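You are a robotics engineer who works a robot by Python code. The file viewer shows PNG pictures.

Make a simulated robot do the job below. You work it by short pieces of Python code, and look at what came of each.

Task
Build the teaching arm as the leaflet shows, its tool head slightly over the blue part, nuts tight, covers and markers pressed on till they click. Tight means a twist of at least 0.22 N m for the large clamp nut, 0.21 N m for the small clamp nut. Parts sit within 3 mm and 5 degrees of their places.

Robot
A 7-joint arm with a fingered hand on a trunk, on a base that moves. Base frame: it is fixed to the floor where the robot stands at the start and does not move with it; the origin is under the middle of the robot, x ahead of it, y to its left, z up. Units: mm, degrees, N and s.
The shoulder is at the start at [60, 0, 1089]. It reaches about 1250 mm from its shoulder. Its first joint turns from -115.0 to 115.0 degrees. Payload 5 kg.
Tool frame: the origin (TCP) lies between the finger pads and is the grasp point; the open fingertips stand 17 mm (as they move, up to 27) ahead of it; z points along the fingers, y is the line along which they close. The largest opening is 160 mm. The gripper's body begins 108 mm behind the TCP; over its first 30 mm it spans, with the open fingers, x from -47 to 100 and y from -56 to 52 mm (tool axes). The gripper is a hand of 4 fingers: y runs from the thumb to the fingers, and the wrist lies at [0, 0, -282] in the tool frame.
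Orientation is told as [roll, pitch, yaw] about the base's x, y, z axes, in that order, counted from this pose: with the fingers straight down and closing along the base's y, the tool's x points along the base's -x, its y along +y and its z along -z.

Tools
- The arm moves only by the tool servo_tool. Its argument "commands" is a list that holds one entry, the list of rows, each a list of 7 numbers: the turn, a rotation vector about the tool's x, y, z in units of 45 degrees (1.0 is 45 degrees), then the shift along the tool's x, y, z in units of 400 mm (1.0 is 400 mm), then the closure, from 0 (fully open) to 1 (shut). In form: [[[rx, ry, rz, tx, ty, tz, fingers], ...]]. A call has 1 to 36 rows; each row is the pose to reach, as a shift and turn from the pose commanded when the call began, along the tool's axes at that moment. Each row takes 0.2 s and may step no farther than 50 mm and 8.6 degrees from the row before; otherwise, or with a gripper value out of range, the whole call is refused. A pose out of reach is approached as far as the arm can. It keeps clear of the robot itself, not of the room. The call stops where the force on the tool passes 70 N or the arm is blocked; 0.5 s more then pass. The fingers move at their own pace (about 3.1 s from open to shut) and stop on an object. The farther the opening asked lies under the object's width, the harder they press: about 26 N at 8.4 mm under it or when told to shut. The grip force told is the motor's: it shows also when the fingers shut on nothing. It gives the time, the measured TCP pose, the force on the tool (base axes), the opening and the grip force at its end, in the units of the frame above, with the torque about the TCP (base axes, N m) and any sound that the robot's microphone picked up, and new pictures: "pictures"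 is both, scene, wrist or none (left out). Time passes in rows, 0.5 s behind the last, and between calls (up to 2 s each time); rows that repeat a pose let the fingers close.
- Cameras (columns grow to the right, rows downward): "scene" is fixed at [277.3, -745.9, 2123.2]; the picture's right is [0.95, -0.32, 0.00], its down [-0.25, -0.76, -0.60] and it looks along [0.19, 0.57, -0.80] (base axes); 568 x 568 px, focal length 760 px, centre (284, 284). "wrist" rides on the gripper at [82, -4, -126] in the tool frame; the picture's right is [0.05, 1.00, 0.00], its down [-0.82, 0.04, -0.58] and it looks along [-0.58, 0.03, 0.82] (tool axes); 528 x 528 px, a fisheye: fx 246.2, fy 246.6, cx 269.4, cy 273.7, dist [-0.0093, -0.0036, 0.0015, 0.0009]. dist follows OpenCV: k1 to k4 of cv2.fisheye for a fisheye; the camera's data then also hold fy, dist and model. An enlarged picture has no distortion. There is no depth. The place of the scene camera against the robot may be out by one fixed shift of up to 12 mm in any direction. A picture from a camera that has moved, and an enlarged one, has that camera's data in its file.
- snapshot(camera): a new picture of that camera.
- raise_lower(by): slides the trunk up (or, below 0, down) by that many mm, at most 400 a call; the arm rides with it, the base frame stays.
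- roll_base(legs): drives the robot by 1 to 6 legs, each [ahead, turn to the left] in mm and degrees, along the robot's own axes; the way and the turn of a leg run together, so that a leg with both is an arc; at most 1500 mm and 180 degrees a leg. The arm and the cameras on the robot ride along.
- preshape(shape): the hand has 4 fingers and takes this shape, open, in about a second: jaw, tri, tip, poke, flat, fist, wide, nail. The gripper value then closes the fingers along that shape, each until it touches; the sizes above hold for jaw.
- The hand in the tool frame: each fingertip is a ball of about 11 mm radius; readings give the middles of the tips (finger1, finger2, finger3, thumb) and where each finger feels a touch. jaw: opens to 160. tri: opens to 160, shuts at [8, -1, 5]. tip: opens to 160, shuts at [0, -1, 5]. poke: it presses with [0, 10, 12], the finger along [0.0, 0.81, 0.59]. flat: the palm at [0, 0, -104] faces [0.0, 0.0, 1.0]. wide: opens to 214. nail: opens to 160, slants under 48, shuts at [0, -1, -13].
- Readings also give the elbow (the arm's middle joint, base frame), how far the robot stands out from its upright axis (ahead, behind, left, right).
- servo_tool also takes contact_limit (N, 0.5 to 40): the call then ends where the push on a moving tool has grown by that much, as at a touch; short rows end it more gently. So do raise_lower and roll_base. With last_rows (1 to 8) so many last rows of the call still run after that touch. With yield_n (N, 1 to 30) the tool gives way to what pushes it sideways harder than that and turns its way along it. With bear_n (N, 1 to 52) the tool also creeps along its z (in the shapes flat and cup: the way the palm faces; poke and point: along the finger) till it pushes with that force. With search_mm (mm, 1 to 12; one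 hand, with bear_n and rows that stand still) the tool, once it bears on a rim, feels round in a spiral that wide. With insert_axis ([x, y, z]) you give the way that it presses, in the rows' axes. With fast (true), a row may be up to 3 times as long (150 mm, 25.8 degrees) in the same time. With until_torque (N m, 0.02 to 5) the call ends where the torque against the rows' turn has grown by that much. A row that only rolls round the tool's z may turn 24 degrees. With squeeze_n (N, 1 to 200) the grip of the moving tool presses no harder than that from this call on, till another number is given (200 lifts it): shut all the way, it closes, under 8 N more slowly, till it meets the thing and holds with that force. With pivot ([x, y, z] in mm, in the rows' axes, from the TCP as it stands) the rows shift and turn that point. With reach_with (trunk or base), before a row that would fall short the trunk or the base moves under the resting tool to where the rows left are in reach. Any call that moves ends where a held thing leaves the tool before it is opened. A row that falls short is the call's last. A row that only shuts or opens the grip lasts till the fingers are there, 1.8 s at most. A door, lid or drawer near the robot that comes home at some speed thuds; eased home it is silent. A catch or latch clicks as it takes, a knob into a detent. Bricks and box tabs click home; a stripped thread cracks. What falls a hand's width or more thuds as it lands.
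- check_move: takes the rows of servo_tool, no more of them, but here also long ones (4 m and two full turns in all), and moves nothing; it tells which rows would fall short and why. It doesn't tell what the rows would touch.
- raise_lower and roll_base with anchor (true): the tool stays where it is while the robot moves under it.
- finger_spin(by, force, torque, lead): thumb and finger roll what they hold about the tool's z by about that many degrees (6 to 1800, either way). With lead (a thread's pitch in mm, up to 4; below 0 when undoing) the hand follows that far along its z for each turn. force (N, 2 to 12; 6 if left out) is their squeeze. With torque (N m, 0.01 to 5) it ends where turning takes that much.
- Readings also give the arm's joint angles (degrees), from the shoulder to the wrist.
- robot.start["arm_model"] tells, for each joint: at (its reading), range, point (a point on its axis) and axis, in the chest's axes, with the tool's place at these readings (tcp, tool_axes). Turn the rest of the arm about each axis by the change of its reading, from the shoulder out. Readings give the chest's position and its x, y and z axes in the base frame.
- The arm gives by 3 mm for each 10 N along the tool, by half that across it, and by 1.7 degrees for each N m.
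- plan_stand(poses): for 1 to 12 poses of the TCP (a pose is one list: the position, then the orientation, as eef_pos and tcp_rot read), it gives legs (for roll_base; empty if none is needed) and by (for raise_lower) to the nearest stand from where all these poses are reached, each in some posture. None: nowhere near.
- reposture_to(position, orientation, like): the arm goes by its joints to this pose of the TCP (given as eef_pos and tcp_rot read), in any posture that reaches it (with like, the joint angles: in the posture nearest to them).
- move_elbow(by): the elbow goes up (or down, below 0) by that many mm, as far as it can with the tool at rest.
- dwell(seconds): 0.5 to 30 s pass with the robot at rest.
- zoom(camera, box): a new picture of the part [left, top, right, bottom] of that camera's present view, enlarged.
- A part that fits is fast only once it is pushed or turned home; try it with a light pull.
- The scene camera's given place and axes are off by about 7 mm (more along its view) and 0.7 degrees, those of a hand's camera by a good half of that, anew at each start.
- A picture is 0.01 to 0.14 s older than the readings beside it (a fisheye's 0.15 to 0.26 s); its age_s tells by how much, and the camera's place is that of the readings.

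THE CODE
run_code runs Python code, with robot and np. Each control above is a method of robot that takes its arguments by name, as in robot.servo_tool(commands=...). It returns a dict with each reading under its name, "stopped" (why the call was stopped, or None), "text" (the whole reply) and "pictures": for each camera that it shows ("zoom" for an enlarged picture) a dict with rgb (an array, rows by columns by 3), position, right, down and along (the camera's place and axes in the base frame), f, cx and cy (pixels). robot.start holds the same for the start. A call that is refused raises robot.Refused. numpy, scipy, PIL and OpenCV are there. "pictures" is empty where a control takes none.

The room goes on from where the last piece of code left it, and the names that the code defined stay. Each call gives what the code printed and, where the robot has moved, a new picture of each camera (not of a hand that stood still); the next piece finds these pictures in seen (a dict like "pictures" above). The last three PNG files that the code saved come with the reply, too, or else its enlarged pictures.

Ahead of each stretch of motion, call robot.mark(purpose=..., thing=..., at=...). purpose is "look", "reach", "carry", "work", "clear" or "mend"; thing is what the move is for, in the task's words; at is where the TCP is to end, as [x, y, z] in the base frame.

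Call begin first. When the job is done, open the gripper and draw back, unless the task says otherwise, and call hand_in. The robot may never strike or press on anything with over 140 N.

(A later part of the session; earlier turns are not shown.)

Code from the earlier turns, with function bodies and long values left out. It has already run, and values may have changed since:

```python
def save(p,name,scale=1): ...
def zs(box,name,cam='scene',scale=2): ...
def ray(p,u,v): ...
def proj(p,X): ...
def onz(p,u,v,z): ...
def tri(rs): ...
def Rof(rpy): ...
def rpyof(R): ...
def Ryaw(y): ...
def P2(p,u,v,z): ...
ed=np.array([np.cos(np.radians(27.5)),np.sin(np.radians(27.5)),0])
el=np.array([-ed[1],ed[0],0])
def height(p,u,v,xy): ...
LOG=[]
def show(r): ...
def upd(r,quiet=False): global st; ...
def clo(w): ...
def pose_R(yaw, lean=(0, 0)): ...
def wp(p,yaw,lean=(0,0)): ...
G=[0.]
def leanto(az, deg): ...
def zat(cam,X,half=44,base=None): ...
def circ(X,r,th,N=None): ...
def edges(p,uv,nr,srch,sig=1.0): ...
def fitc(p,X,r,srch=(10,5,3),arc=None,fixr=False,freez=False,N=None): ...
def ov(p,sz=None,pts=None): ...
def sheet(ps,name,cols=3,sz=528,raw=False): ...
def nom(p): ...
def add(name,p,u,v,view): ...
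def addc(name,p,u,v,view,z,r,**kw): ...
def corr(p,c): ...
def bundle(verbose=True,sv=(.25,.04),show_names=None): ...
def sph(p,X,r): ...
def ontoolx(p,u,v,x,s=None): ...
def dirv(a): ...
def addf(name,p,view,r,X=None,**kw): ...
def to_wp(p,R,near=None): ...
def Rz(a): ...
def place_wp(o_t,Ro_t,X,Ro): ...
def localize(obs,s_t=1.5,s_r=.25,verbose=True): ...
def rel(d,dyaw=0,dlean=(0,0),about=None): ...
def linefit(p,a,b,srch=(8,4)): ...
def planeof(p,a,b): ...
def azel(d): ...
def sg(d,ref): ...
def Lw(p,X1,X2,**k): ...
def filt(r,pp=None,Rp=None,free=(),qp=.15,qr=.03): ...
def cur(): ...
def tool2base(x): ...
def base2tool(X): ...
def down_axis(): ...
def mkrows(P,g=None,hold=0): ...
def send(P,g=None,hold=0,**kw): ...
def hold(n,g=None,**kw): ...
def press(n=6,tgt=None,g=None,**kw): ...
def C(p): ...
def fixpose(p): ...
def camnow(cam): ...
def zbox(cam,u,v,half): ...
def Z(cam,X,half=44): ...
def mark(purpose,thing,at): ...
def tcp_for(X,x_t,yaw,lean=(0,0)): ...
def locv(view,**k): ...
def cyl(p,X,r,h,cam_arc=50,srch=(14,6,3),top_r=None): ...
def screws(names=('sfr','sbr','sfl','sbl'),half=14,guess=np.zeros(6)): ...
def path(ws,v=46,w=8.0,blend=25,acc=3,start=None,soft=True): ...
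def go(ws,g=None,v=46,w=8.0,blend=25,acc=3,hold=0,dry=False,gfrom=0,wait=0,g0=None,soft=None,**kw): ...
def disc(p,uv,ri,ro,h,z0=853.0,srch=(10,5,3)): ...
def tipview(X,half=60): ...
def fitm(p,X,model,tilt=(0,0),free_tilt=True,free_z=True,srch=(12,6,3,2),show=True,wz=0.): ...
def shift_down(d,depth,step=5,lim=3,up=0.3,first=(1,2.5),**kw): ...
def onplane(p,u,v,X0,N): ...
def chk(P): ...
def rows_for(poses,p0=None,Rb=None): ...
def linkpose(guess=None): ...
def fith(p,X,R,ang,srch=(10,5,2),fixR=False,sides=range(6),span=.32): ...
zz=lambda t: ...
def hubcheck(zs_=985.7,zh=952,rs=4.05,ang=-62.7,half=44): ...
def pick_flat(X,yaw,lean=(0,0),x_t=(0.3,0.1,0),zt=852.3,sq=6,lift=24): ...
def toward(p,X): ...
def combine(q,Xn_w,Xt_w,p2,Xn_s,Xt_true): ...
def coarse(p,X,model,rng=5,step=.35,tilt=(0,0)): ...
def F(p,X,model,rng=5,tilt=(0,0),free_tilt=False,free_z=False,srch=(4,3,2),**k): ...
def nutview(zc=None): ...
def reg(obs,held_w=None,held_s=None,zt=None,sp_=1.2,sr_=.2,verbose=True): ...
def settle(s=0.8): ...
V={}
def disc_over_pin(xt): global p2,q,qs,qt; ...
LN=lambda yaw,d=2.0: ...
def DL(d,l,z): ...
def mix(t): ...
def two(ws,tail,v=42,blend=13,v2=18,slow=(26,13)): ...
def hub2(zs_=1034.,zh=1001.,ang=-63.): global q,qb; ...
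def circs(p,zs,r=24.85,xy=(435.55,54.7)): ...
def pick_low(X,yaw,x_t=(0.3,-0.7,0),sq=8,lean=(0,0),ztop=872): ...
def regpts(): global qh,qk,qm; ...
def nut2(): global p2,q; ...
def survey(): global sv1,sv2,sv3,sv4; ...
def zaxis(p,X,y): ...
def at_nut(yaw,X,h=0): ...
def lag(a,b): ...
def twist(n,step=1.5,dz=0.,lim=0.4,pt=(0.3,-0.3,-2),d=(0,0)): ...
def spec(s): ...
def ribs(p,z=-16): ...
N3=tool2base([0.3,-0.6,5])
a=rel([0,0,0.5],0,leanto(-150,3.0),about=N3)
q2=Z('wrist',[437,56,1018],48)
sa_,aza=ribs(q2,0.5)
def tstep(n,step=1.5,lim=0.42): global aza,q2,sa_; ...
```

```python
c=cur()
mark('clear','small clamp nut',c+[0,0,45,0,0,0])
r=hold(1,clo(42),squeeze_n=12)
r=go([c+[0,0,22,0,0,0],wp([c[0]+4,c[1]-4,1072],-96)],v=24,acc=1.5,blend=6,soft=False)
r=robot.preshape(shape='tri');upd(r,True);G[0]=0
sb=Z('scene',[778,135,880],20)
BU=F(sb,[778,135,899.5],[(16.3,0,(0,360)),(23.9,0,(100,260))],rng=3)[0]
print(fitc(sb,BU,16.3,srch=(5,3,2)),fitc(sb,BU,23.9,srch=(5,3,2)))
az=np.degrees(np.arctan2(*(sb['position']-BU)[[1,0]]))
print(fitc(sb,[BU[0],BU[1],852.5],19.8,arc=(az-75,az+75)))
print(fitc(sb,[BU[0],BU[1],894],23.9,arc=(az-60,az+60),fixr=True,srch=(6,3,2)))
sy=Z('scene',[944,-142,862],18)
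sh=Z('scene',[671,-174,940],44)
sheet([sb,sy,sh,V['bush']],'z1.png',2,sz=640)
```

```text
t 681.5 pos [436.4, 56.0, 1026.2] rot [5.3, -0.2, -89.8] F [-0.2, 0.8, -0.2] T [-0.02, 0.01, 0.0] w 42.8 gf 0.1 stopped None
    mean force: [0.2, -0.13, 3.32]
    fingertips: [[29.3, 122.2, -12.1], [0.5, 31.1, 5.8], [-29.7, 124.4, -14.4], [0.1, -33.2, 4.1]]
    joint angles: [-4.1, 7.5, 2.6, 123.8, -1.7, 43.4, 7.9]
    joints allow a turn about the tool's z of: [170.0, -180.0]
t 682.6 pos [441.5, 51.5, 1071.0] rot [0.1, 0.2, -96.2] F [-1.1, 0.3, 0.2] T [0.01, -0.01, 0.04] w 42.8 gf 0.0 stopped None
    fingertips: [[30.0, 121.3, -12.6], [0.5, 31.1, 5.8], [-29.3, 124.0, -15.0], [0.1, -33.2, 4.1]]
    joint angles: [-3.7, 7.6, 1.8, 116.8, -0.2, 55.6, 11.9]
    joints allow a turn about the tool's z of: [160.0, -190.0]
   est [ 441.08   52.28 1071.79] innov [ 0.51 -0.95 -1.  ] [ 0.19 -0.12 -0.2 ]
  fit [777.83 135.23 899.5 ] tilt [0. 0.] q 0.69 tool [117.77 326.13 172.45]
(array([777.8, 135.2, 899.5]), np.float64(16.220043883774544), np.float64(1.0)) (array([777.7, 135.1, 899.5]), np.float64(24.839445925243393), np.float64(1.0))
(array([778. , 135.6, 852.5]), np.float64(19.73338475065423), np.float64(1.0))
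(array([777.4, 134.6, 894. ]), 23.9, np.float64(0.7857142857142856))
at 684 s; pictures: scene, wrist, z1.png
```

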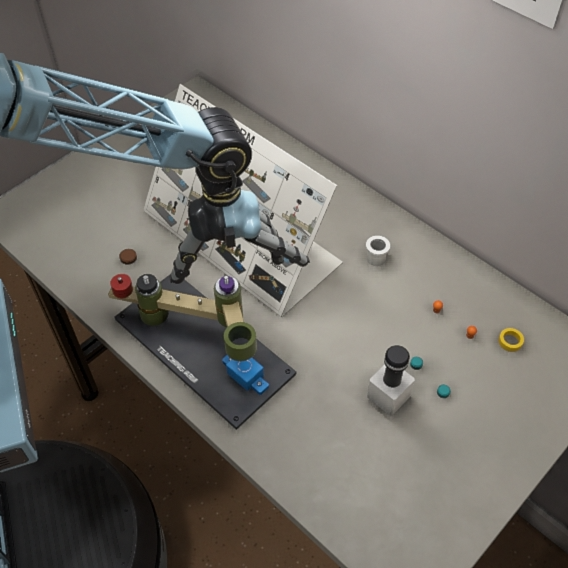

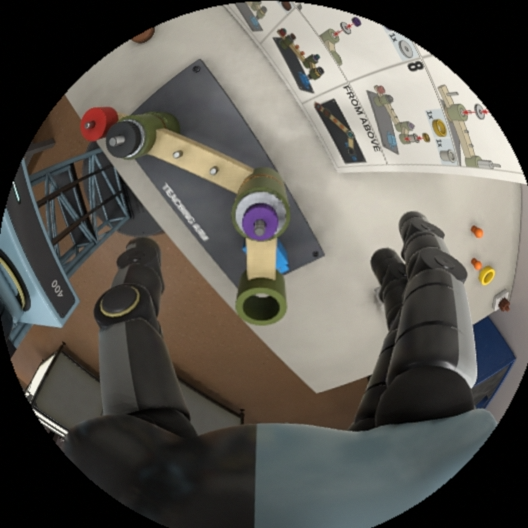

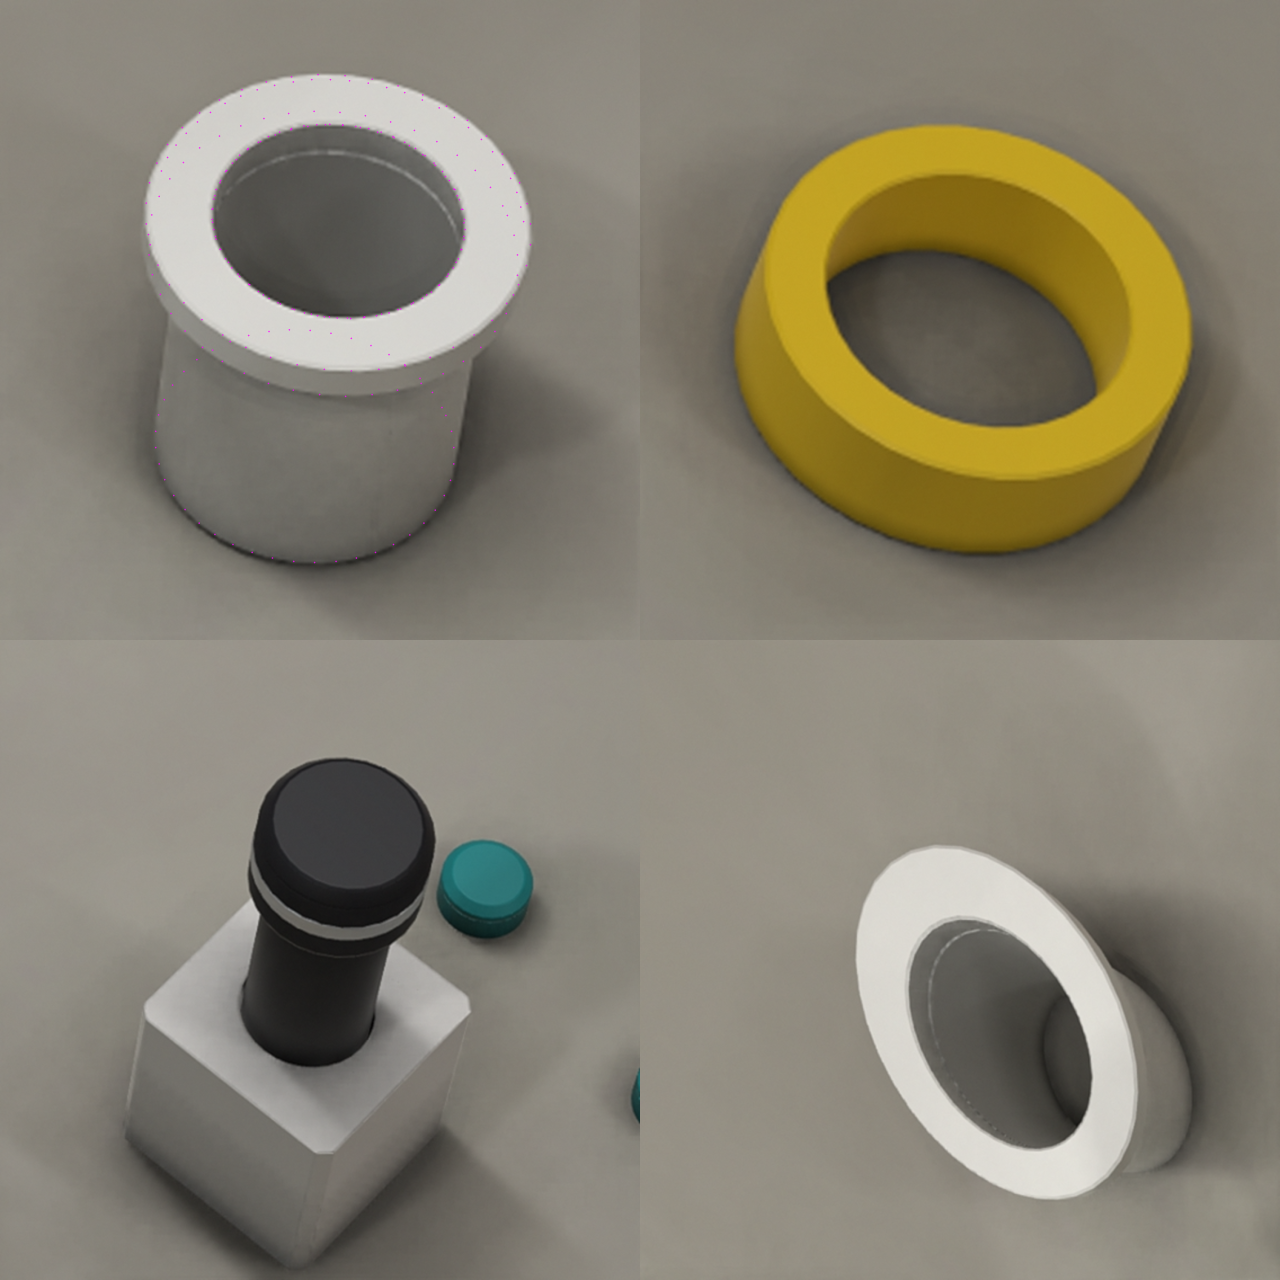

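```python
for L_ in LOG:
    if L_.get('shape')=='tri': print(L_['t'],L_['eef_pos'],L_['tcp_rot'],L_['grip_width'],L_['grasp_force'],L_['fingertips'],L_.get('touch'))
print(robot.plan_stand(poses=[[944,-142,849,0,0,-100],[778,135,901,0,0,-130],[255,172,960,0,0,-45],[431,-50,1040,0,0,-100],[671,-174,1120,0,0,-100],[283,309,849,0,0,-45]])['text'])
survey()
```

```text
0.9 [437.2, -463.9, 1210.3] [0.1, -0.1, 0.0] 160.0 0.0 [[30.3, 90.3, 7.5], [-0.7, 89.3, 7.1], [-29.7, 122.0, -14.5], [0.1, -92.7, 3.2]] None
7.7 [915.5, -5.7, 998.2] [-7.0, -0.3, 138.9] 69.9 0.0 [[31.0, 45.3, 5.8], [0.0, 45.1, 5.4], [-29.2, 124.8, -15.1], [-0.5, -47.4, 3.8]] None
9.3 [933.8, -1.4, 918.3] [-5.3, 0.4, 138.9] 75.5 0.0 [[30.3, 48.6, 5.4], [0.1, 48.9, 6.1], [-29.2, 124.8, -15.1], [0.1, -51.3, 4.7]] None
11.5 [932.8, -0.3, 877.7] [-4.5, 0.1, 138.8] 75.5 0.1 [[30.3, 48.6, 5.4], [0.1, 48.9, 6.1], [-29.2, 124.8, -15.1], [0.1, -51.3, 4.7]] None
13.6 [932.8, -0.1, 878.2] [-4.5, 0.1, 138.8] 38.9 14.2 [[29.6, 27.8, 5.8], [-0.1, 30.6, 6.3], [-30.0, 116.5, -7.9], [0.3, -30.9, 4.7]] [[29.9, 19.9, 7.1], [-1.4, 23.3, 6.6], None, [1.7, -22.8, 3.2]]
16.8 [566.0, -52.4, 1029.0] [-4.5, -0.1, 112.2] 38.9 14.1 [[29.6, 27.8, 5.8], [-0.1, 30.6, 6.3], [-30.6, 97.3, 3.8], [0.3, -30.9, 4.7]] [[30.1, 19.8, 6.0], [-1.2, 23.4, 7.4], None, [1.2, -22.2, 2.7]]
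18.1 [438.0, -48.8, 1028.6] [-4.3, -0.2, 112.6] 38.9 14.5 [[29.6, 27.8, 5.8], [-0.1, 30.6, 6.3], [-30.6, 97.3, 3.8], [0.3, -30.9, 4.7]] [[29.4, 20.2, 6.1], [-1.4, 23.4, 7.1], None, [0.9, -22.2, 2.7]]
19.7 [429.7, -37.5, 916.0] [-4.6, 0.0, 112.1] 38.9 14.4 [[29.6, 27.8, 5.8], [-0.1, 30.6, 6.3], [-30.8, 97.0, 4.5], [0.3, -30.9, 4.7]] [[29.9, 20.1, 6.1], [-0.9, 22.7, 7.0], None, [1.3, -22.2, 3.4]]
21.2 [422.8, -38.3, 907.6] [-4.6, 0.0, 112.1] 38.9 13.9 [[29.6, 27.8, 5.8], [-0.1, 30.6, 6.3], [-30.8, 97.0, 4.5], [0.3, -30.9, 4.7]] [[29.6, 20.0, 5.5], [-0.4, 22.6, 6.8], None, [1.0, -21.7, 3.1]]
22.5 [423.2, -37.8, 905.5] [-4.6, 0.0, 112.1] 39.1 13.9 [[29.6, 27.8, 5.8], [-0.1, 30.6, 6.3], [-30.8, 97.0, 4.5], [0.3, -30.9, 4.7]] [[28.9, 20.2, 5.4], [-1.0, 23.0, 6.3], None, [1.8, -21.5, 3.1]]
23.7 [423.9, -36.8, 904.9] [-2.8, 0.1, 111.1] 39.1 13.9 [[29.6, 27.8, 5.8], [-0.1, 30.6, 6.3], [-30.8, 97.0, 4.5], [0.3, -30.9, 4.7]] [[28.6, 19.4, 5.8], [-0.9, 22.9, 6.6], None, [0.8, -21.7, 3.0]]
42.0 [424.5, -36.0, 888.2] [-2.7, 0.1, 111.0] 38.9 13.4 [[29.6, 27.8, 5.8], [-0.1, 30.6, 6.3], [-30.8, 97.0, 4.5], [0.3, -30.9, 4.7]] [[29.3, 18.7, 6.6], [-1.5, 23.4, 6.4], None, [0.7, -22.3, 3.2]]
43.8 [424.6, -36.0, 887.7] [-2.7, 0.2, 111.2] 59.5 0.0 [[29.6, 40.2, 5.8], [0.5, 39.1, 7.0], [-30.5, 121.8, -13.9], [0.7, -41.7, 4.0]] None
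48.1 [245.5, 514.2, 938.4] [0.5, 0.0, -174.7] 79.4 0.0 [[30.0, 50.3, 5.5], [-0.1, 50.0, 7.2], [-29.8, 121.9, -11.9], [0.3, -52.5, 4.0]] None
49.7 [247.4, 514.2, 887.1] [0.0, 0.1, -174.7] 79.4 0.1 [[30.0, 50.3, 5.5], [-0.1, 50.0, 7.2], [-29.8, 121.9, -11.9], [0.3, -52.5, 4.0]] None
51.9 [247.4, 514.2, 887.1] [0.0, 0.2, -174.7] 45.2 14.1 [[29.5, 27.4, 5.8], [0.2, 33.4, 5.1], [-29.7, 121.1, -11.4], [0.0, -38.2, 4.0]] [[23.0, 20.9, 6.2], [-0.9, 24.5, 6.1], None, [0.6, -27.7, 3.3]]
54.9 [294.0, 138.4, 1029.8] [-0.2, -0.2, -150.2] 44.1 13.8 [[29.7, 25.9, 6.5], [0.2, 33.4, 5.1], [-30.1, 109.6, -1.8], [0.2, -35.7, 4.7]] [[24.5, 20.7, 6.3], [-0.1, 26.4, 6.4], None, [1.1, -25.6, 4.0]]
56.5 [297.1, 135.4, 987.9] [1.2, -1.5, -150.2] 44.1 14.3 [[29.7, 25.9, 6.5], [0.2, 33.4, 5.1], [-30.1, 109.6, -1.8], [0.2, -35.7, 4.7]] [[23.8, 21.7, 6.2], [-1.4, 25.6, 6.8], None, [0.9, -25.7, 3.8]]
57.4 [296.4, 140.3, 990.1] [1.3, -1.5, -150.1] 44.1 13.9 [[29.7, 25.9, 6.5], [0.2, 33.4, 5.1], [-30.1, 109.6, -1.8], [0.2, -35.7, 4.7]] [[23.7, 21.5, 7.1], [-0.9, 26.8, 6.0], None, [1.5, -26.4, 4.3]]
62.2 [294.9, 138.5, 898.7] [1.1, -1.5, -150.0] 42.9 14.1 [[29.9, 25.1, 5.6], [0.2, 33.4, 5.1], [-30.1, 106.2, 0.3], [0.2, -35.7, 4.7]] [[24.5, 19.6, 6.0], [-0.6, 26.1, 6.4], None, [1.1, -25.8, 4.7]]
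63.7 [294.8, 138.6, 898.5] [1.2, -1.5, -150.0] 71.4 0.0 [[30.0, 45.2, 5.2], [0.1, 47.6, 7.0], [-30.1, 122.7, -13.0], [-0.7, -49.1, 3.2]] None
70.2 [675.7, 470.4, 965.8] [-0.3, -0.3, 26.9] 71.4 0.1 [[30.0, 45.2, 5.2], [0.1, 47.6, 7.0], [-30.6, 123.5, -14.0], [-0.7, -49.1, 3.2]] None
683.5 [441.6, 51.5, 1070.6] [0.0, 0.2, -96.1] 159.3 0.0 [[30.1, 90.2, 7.0], [0.0, 87.9, 6.8], [-29.3, 124.0, -15.0], [-0.2, -90.6, 3.9]] None
legs: [[0.0, -33.7], [270.4, 0.0], [0.0, 33.7]]
by: 0.0
blue (array([431.5, -50. , 898.2]), np.float64(11.477105987365048), np.float64(0.9333333333333333))
sbr [509.2, -69.2, 866.2] (array([508.2, -69.8, 866.2]), np.float64(3.8500658536018646), np.float64(0.5583333333333333))
sfr [388.6, -131.4, 866.2] (array([ 387.4, -132. ,  866.2]), np.float64(3.8650368933443424), np.float64(0.5750000000000001))
sfl [239.6, 157.8, 866.2] (array([239.5, 157.9, 866.2]), np.float64(4.707469928745562), np.float64(0.85))
sbl [360.1, 219.8, 866.2] (array([360. , 219.4, 866.2]), np.float64(4.251877819968912), np.float64(0.22500000000000003))
  fit [301.78 141.76 985.7 ] tilt [0. 0.] q 1.0 tool [  74.3  -147.95   86.09]
  fit [255.24 171.14 964.9 ] tilt [0. 0.] q 0.72 tool [  98.62 -197.33  106.89]
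main [301.8 141.8 985.7] cw [255.2 171.1 964.9]
  fit [ 428.23  -49.03 1001.6 ] tilt [0. 0.] q 0.99 tool [-102.14   -2.15   70.14]
socket [ 428.2  -49.  1001.6]
  fit [350.46 110.82 946.5 ] tilt [0. 0.] q 0.79 tool [ 48.62 -96.3  125.29]
  fit [387.32  86.86 946.5 ] tilt [0. 0.] q 0.8 tool [ 28.67 -57.13 125.29]
[350.5 110.8 946.5] [387.3  86.9 946.5]
at 684 s; pictures: scene, wrist, z1.png
```

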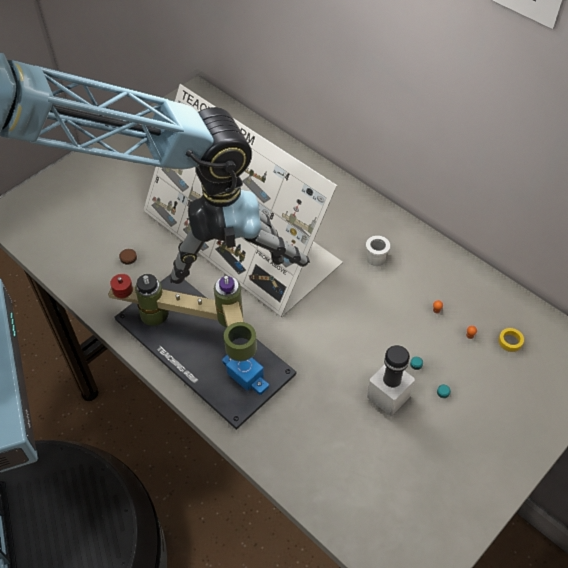

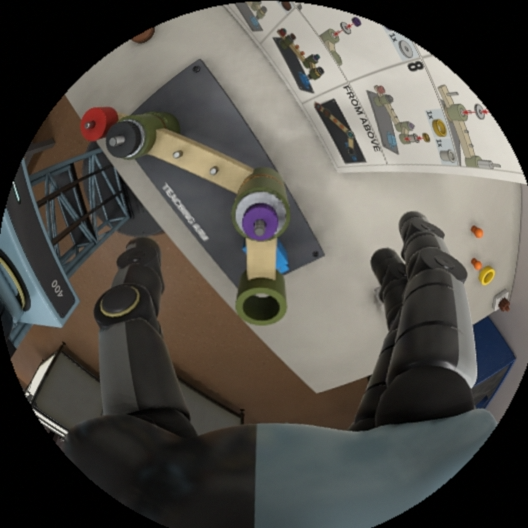

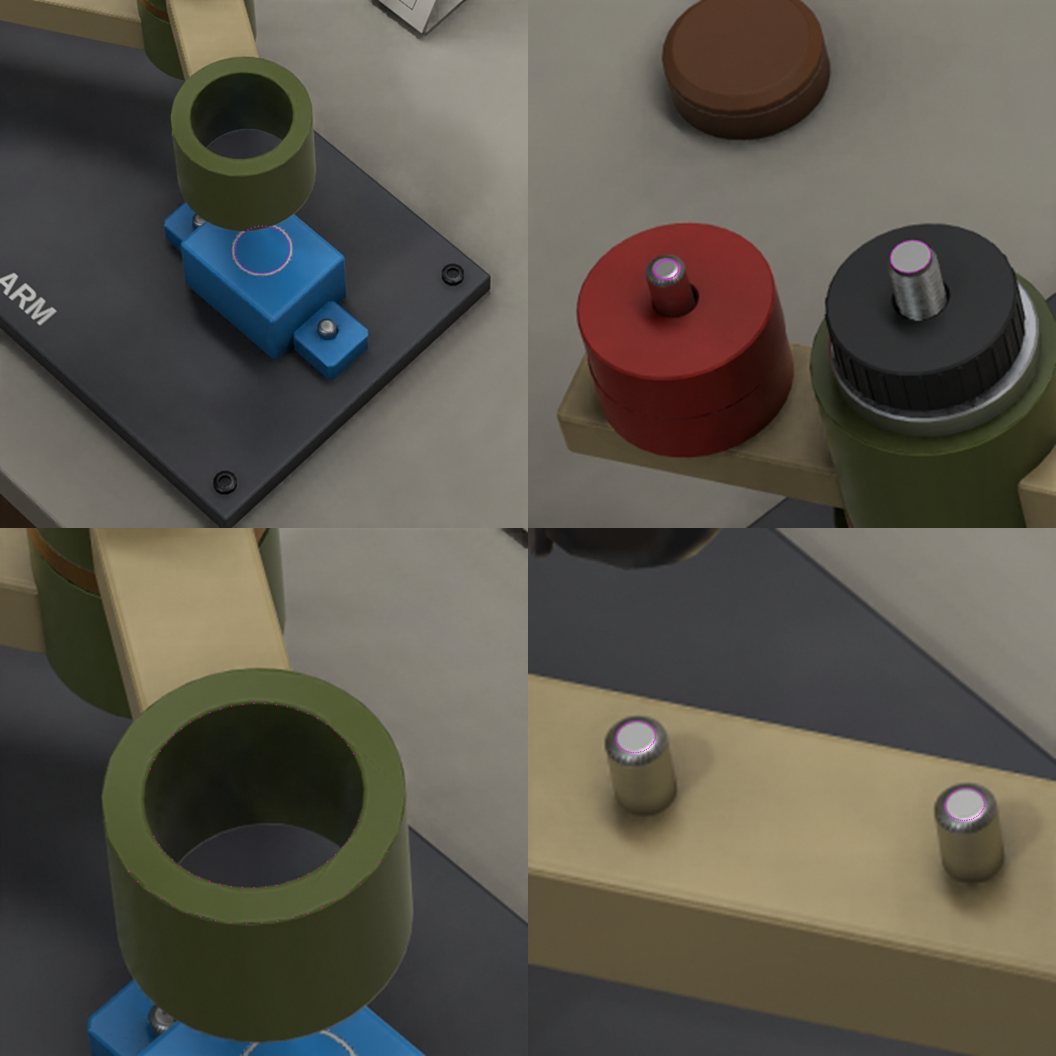

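```python
BU=np.array([777.8,135.2,899.5]);SK=np.array([428.2,-49.0,1001.6])
e=tcp_for([BU[0],BU[1],935],(8,0,0),-102)
mark('reach','white bush',[e[0],e[1],901.7])
ws=[wp(DL(470,-290,1055),-100),wp(DL(640,-325,1000),-102),wp(DL(745,-305,960),-102),e+[3,-6,12,0,0,0],e]
P=go(ws,g=clo(72),blend=14,v=42,dry=True);print(np.round(np.c_[P[:,:3]@ed,P[:,:3]@el,P[:,2:4]],0))
r=send(P,clo(72));settle(.6)
q=Z('wrist',BU,52)
BUSH=[(16.25,0,(0,360)),(24.7,0,(-70,70)),(24.85,-.2,(120,240))]
Xb,tl,_=F(q,BU,BUSH,rng=5,free_z=True)
s_=Z('scene',BU,20)
sheet([q,s_],'z1.png',2)
```

```text
17 every row is in reach
[[ 420. -170. 1070.  -96.]
 [ 431. -194. 1067.  -97.]
 [ 446. -232. 1062.  -98.]
 [ 461. -269. 1058.  -99.]
 [ 490. -294. 1049. -100.]
 [ 527. -302. 1036. -101.]
 [ 565. -310. 1024. -101.]
 [ 603. -317. 1012. -102.]
 [ 641. -323.  999. -102.]
 [ 678. -318.  985. -102.]
 [ 715. -311.  971. -102.]
 [ 744. -291.  957. -102.]
 [ 747. -264.  949. -102.]
 [ 747. -251.  940. -102.]
 [ 747. -247.  936. -102.]
 [ 747. -246.  935. -102.]
 [ 747. -245.  935. -102.]]
t 687.0 pos [776.9, 125.6, 933.3] rot [-0.1, 0.3, -102.3] F [-0.4, -0.3, 0.3] T [-0.03, -0.01, 0.02] w 72.0 gf 0.0 stopped None
    fingertips: [[29.8, 46.7, 6.1], [0.1, 46.0, 5.5], [-29.9, 123.1, -13.3], [0.0, -49.6, 3.5]]
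    joint angles: [-8.7, 51.7, -1.1, 62.6, 1.2, 65.9, 20.1]
    joints allow a turn about the tool's z of: [170.0, -220.0]
   est [776.46 126.61 934.25] innov [ 0.76 -1.77 -1.7 ] [ 0.31  0.03 -0.3 ]
   est [776.6  126.29 933.95] innov [ 0.44 -1.01 -0.95] [ 0.16  0.14 -0.12]
  fit [778.01 136.1  901.17] tilt [0. 0.] q 0.87 tool [ 9.83 -0.64 32.79]
at 688 s; pictures: scene, wrist, z1.png
```

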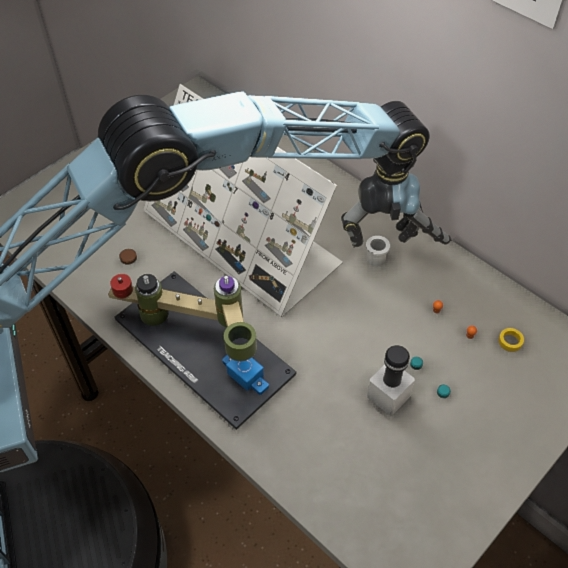

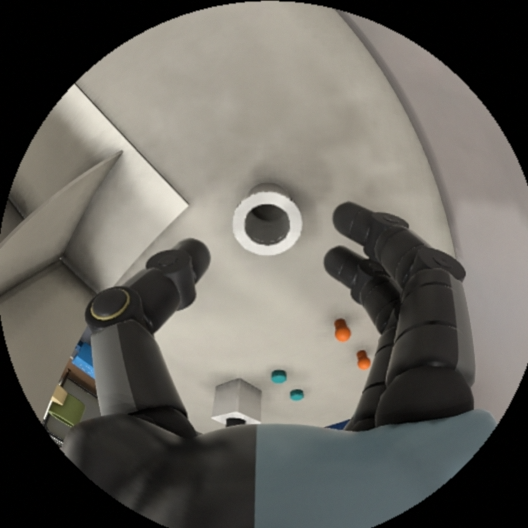

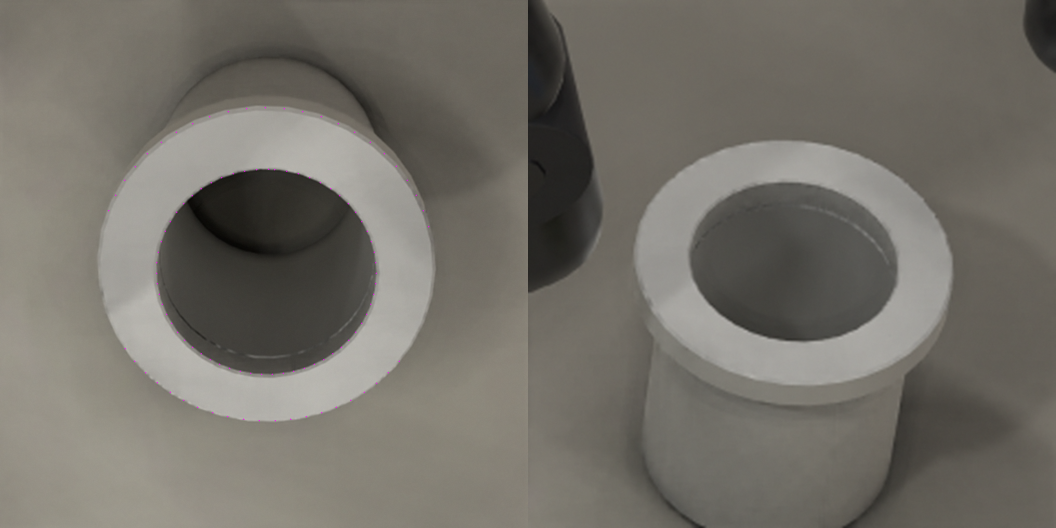

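```python
import inspect
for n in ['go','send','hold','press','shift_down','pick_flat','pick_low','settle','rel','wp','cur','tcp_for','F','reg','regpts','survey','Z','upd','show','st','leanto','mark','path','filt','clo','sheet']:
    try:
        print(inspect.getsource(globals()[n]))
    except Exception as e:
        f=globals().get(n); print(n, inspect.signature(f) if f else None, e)
print(BUSH, BU, Xb, cur())
```

```text
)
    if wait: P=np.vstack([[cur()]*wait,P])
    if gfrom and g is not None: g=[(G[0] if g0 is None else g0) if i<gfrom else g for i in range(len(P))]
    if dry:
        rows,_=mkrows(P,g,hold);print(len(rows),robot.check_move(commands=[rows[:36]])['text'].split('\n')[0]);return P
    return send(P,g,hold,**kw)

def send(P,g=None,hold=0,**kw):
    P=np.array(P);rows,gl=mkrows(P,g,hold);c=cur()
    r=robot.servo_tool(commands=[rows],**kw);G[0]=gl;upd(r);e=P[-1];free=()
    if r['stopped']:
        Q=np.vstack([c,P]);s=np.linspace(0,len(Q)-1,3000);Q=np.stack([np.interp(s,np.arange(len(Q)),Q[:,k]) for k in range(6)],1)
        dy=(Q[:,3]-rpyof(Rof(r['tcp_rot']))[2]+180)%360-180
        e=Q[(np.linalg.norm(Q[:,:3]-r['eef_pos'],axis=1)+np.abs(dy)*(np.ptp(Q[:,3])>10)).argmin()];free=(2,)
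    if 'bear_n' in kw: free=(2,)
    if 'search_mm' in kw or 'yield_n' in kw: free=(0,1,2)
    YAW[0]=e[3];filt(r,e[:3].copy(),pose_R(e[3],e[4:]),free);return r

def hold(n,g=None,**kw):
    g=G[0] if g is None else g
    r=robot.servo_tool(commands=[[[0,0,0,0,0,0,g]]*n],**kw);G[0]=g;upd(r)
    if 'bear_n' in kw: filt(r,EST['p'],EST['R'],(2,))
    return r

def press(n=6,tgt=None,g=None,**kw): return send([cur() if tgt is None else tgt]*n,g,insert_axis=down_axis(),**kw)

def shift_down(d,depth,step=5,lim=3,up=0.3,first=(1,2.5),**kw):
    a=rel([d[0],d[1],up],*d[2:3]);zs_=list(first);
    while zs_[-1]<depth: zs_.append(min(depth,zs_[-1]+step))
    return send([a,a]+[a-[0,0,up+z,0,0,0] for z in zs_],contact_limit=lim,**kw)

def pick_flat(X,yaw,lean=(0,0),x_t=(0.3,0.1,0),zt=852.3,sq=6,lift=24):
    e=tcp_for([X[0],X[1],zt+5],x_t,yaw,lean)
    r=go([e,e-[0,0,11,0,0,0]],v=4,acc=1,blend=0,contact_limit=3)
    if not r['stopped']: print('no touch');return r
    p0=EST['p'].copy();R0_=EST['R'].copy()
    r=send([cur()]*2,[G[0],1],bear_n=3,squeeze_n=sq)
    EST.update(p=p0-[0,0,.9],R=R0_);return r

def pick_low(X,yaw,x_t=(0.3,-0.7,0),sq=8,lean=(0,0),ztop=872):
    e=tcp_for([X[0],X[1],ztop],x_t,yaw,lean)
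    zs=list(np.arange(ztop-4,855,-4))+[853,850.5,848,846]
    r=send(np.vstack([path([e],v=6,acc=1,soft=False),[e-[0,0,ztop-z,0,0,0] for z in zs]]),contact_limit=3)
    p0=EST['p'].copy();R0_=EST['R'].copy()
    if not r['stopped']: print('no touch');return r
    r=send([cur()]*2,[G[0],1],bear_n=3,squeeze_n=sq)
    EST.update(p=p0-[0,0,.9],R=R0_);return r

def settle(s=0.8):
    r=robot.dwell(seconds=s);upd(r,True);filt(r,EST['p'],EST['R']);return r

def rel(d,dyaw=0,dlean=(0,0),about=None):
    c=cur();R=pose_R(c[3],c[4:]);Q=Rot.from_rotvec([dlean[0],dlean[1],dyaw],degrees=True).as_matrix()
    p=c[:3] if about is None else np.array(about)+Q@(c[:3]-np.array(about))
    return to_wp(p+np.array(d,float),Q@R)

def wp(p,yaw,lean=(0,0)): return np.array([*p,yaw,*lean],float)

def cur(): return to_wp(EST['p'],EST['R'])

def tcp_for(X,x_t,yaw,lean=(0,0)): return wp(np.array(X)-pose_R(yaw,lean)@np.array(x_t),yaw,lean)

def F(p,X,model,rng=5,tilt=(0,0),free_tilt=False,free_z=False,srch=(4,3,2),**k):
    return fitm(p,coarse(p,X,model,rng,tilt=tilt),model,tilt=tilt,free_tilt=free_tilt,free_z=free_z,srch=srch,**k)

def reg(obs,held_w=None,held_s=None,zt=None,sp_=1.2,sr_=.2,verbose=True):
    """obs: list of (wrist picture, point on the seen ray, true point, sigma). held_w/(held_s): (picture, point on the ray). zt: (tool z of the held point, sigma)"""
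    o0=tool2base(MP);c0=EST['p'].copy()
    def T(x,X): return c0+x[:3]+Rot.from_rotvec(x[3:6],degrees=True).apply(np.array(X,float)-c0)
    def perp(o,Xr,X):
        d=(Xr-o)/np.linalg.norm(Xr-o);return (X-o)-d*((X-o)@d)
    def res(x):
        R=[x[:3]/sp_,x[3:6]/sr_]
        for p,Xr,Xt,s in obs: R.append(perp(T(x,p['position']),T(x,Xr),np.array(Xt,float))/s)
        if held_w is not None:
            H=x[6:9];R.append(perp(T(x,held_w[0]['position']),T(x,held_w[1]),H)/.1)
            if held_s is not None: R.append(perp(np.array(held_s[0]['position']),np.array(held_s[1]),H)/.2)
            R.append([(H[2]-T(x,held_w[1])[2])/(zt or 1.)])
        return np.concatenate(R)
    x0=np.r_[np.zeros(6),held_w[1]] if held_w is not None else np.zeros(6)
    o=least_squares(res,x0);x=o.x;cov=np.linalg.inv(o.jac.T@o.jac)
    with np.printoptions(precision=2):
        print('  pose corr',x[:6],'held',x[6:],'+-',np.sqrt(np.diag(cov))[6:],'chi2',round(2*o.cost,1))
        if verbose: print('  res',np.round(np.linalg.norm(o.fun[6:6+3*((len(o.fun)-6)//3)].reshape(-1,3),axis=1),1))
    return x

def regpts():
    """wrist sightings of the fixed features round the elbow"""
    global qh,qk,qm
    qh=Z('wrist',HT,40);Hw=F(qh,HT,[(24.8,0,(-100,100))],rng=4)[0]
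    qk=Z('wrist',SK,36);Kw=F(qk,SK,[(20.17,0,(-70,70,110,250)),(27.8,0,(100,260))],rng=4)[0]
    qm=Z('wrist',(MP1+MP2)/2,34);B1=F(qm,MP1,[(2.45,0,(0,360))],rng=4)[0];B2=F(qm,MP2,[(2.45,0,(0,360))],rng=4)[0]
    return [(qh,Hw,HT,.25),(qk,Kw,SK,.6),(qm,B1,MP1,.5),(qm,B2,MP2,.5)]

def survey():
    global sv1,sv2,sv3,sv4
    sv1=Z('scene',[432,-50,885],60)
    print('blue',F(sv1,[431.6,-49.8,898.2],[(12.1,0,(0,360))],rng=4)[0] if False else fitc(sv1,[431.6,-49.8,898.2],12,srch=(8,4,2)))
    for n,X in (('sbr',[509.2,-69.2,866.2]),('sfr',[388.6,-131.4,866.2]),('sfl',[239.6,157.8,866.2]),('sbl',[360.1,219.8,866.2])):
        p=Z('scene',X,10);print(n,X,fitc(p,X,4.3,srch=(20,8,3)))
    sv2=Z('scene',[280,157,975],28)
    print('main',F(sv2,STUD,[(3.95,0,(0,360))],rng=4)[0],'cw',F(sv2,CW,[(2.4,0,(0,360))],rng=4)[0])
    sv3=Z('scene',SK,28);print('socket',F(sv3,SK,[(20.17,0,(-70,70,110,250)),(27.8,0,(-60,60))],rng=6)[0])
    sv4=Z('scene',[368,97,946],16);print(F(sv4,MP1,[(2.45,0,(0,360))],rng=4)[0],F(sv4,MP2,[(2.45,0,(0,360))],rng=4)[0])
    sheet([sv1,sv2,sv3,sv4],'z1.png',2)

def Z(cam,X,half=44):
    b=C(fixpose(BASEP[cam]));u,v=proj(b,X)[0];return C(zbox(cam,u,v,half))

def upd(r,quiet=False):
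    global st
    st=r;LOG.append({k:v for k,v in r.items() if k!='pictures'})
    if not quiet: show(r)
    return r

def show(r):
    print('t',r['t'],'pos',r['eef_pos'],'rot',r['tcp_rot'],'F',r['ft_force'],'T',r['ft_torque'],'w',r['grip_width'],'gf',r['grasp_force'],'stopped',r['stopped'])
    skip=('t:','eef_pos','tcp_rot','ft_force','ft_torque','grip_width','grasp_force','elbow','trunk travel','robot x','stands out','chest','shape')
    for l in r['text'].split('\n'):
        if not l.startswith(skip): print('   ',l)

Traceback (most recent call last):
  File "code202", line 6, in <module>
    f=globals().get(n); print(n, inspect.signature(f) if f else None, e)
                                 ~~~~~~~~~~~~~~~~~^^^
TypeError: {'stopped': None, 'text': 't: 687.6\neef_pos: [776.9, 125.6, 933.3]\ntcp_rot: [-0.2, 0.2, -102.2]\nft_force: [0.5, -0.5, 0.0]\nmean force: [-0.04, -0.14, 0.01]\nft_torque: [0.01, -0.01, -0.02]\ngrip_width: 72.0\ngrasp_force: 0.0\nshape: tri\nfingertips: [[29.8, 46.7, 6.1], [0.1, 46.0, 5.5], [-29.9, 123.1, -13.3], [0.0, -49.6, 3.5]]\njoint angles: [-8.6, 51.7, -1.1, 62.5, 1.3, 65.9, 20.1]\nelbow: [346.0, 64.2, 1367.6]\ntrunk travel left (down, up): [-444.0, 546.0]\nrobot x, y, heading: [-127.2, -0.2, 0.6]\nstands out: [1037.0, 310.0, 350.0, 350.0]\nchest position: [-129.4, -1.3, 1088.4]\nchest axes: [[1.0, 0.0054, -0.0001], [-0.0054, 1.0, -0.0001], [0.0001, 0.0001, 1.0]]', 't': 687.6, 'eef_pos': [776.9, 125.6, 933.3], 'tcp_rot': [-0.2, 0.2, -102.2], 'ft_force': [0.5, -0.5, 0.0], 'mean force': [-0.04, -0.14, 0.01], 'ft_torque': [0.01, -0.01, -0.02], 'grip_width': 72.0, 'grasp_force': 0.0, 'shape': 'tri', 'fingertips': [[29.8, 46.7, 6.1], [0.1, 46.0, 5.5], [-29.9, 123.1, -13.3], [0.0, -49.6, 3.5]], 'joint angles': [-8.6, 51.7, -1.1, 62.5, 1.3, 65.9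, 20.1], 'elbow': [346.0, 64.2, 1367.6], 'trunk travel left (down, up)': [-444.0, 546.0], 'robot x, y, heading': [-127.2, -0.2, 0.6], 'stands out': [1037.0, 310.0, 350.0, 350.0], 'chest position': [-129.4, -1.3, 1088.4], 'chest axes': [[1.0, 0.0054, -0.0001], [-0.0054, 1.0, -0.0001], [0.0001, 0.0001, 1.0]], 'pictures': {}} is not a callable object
at 688 s; pictures: none, as the robot has not moved
```

```python
print(BUSH, BU, Xb, cur())
```

```text
[(16.25, 0, (0, 360)), (24.7, 0, (-70, 70)), (24.85, -0.2, (120, 240))] [777.8 135.2 899.5] [778.  136.1 901.2] [ 776.6  126.3  933.9 -102.1    0.1    0. ]
at 688 s; pictures: none, as the robot has not moved
```

```python
from PIL import Image
ps=robot.snapshot(camera='scene')['pictures']['scene'];pw=robot.snapshot(camera='wrist')['pictures']['wrist']
Image.fromarray(ps['rgb']).resize((1136,1136),Image.LANCZOS).save('a1.png')
Image.fromarray(pw['rgb']).resize((1056,1056),Image.LANCZOS).save('a2.png')
import os;print(sorted(os.listdir('.'))[:80], os.getcwd())
```

```text
['.link', '.mark', '.new', '.shown', 'a1.png', 'a2.png', 'now.json', 'pics', 'printed.txt', 'z1.png', 'z2.png', 'z3.png'] /workdir/runs/start0
at 688 s; pictures: a1.png, a2.png
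```

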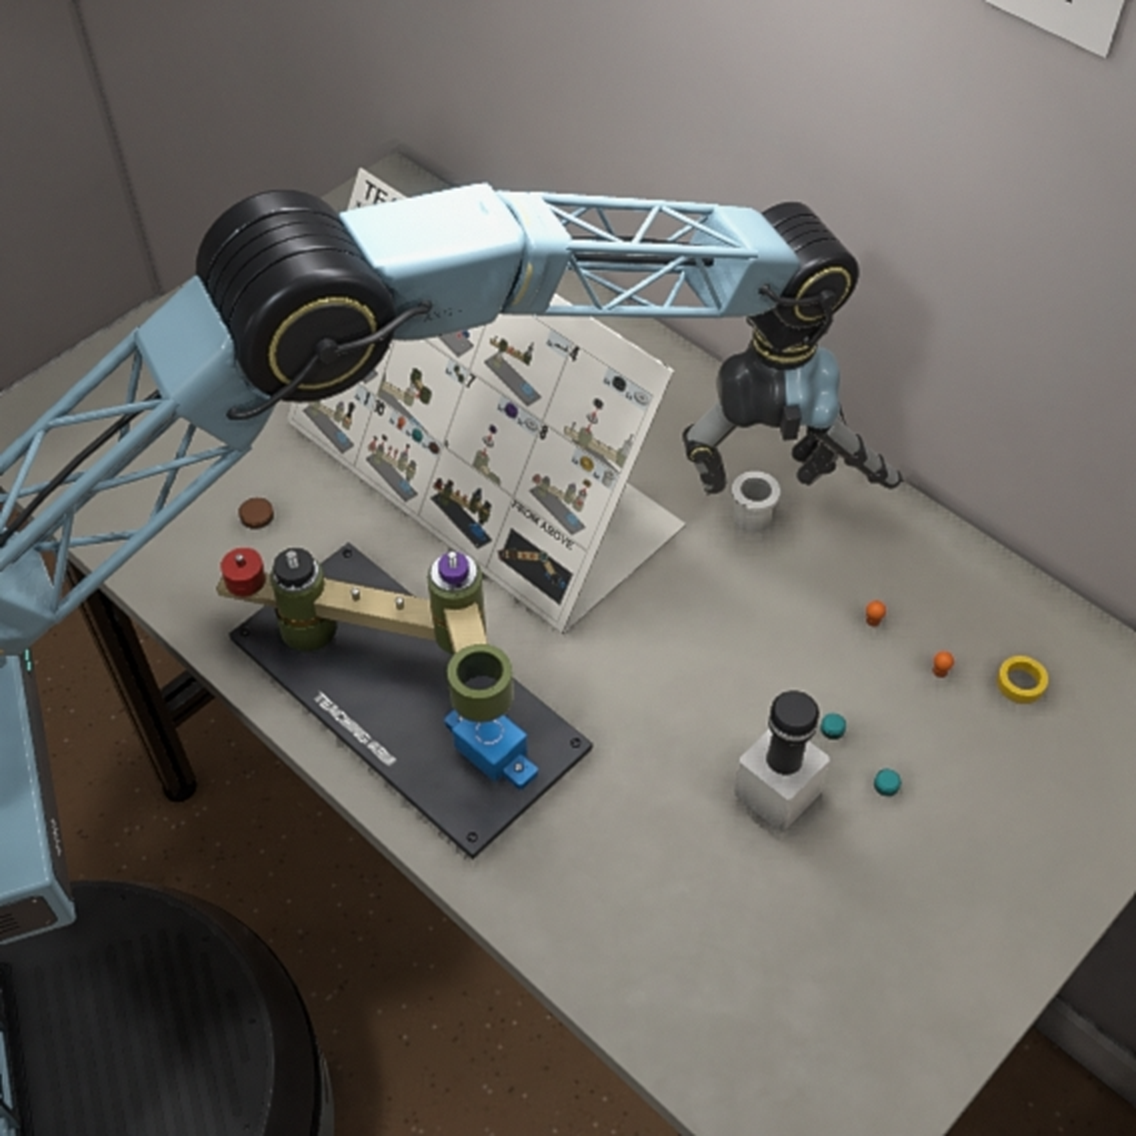

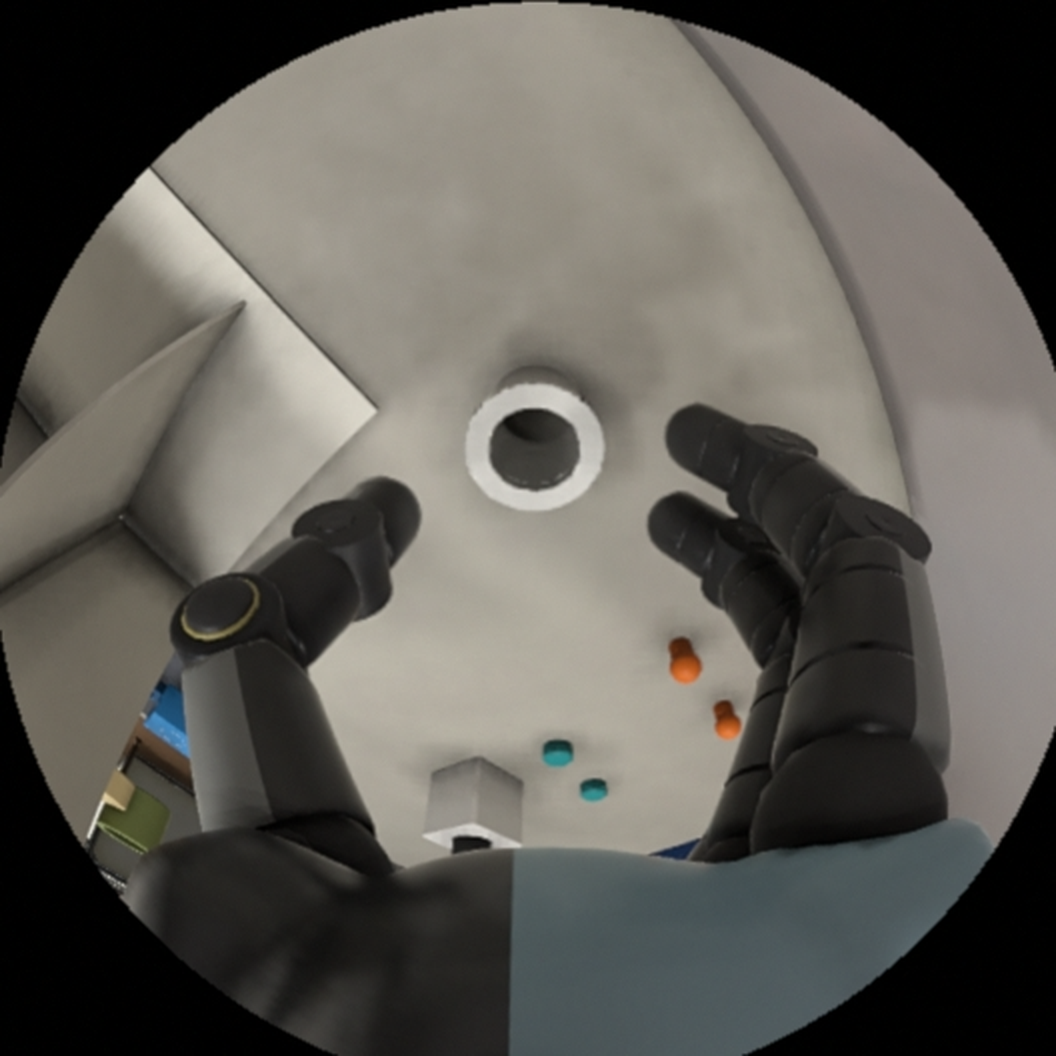

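```python
def zraw(cam,u,v,h): return robot.zoom(camera=cam,box=[int(u-h),int(v-h),int(u+h),int(v+h)])['pictures']['zoom']
a=zraw('scene',284,243,34);b=zraw('scene',168,208,30);c=zraw('scene',200,228,30);d=zraw('scene',232,255,30);e=zraw('scene',268,280,30)
sheet([a,b,c,d],'z1.png',2,sz=568,raw=True)
Image.fromarray(e['rgb']).save('z2.png')
```

```text
at 688 s; pictures: z1.png, z2.png
```

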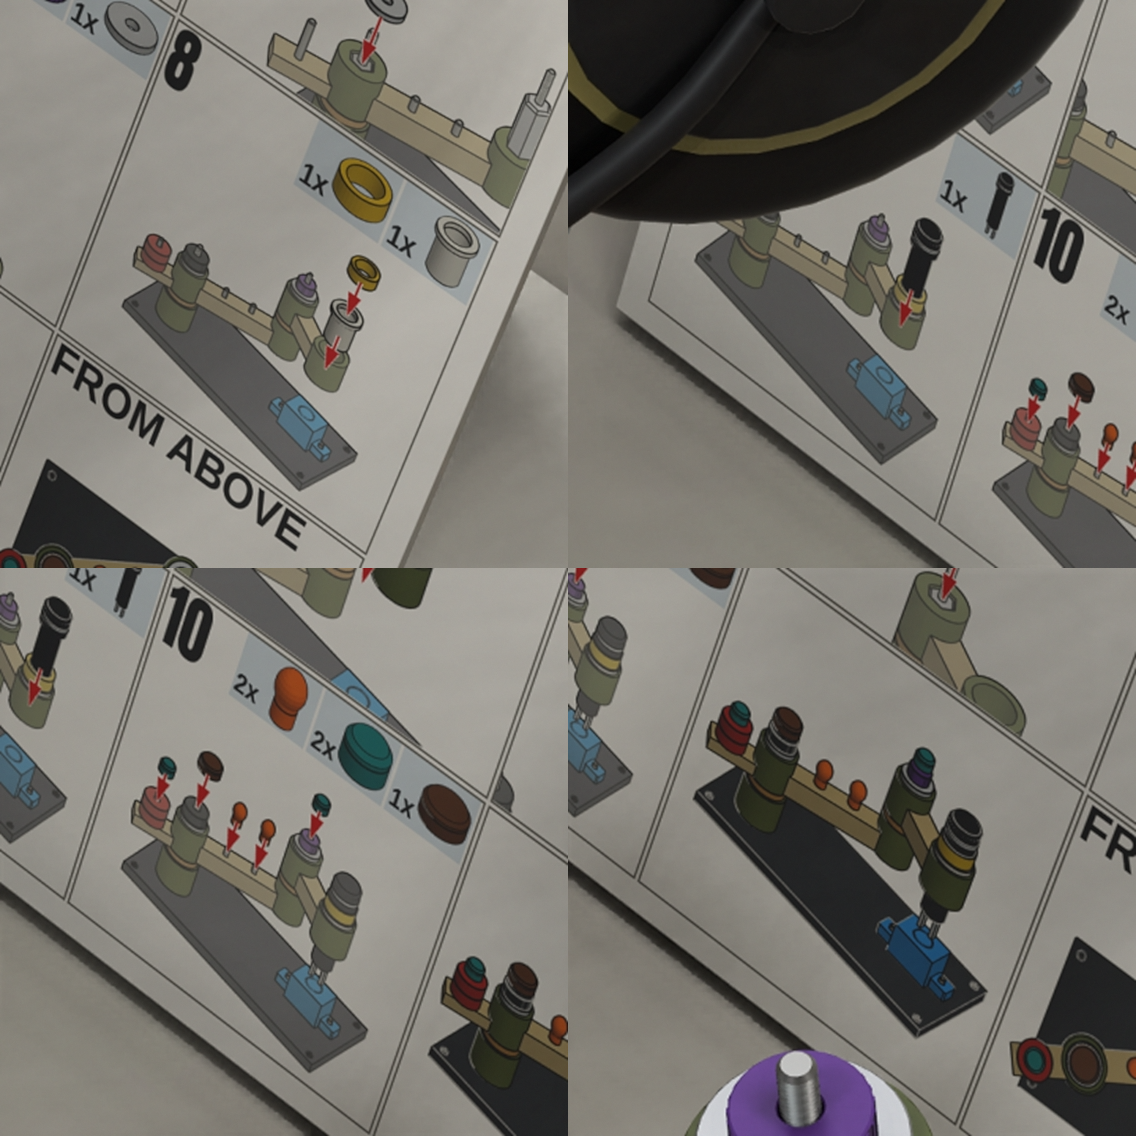

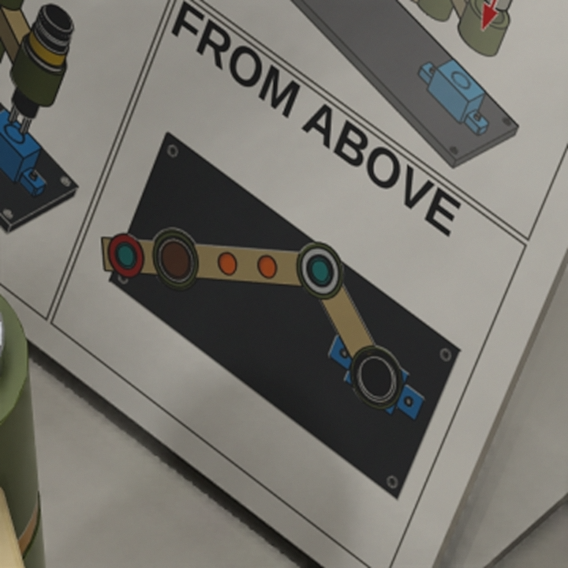

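```python
e=tcp_for([Xb[0],Xb[1],902.3],(8.3,-1.0,0),-102)
mark('reach','white bush',e)
r=go([e],g=clo(64),v=6,acc=1,contact_limit=4)
if not r['stopped']:
    r=hold(2,1,squeeze_n=12)
q=Z('wrist',tool2base([8,-1,3]),70);F(q,tool2base([8,-1,2]),BUSH,rng=5,free_z=True,free_tilt=True)
p=Z('scene',[778,135,890],36)
sheet([q,p],'z1.png',2)
```

```text
t 689.3 pos [776.0, 129.4, 903.3] rot [-0.3, 0.2, -102.2] F [-0.6, 1.5, 0.6] T [0.01, 0.01, 0.02] w 63.4 gf 0.0 stopped None
    fingertips: [[30.0, 42.2, 5.5], [-0.5, 42.9, 6.1], [-30.1, 125.0, -15.1], [0.0, -44.3, 4.0]]
    joint angles: [-8.8, 53.1, -1.1, 63.6, 1.3, 63.5, 20.2]
    joints allow a turn about the tool's z of: [170.0, -220.0]
   est [776.93 128.21 902.57] innov [-1.27  1.62  1.  ] [ 0.26  0.25 -0.2 ]
t 691.0 pos [775.9, 129.3, 903.5] rot [-0.3, 0.2, -102.2] F [-0.9, -1.0, 1.1] T [-0.02, 0.01, -0.01] w 39.3 gf 9.6 stopped None
    mean force: [-0.1, 0.1, -0.24]
    fingertips: [[29.7, 25.5, 5.3], [0.0, 33.1, 5.8], [-29.5, 120.5, -10.8], [0.7, -30.8, 3.8]]
    touch: [[27.0, 19.2, 6.1], [3.2, 24.9, 4.7], -, [4.0, -22.4, 4.9]]
    joint angles: [-8.8, 53.1, -1.1, 63.7, 1.3, 63.4, 20.2]
    joints allow a turn about the tool's z of: [170.0, -220.0]
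  fit [780.38 135.33 898.58] tilt [-0.59 -0.35] q 0.97 tool [7.68 1.89 3.99]
at 691 s; pictures: scene, wrist, z1.png
```

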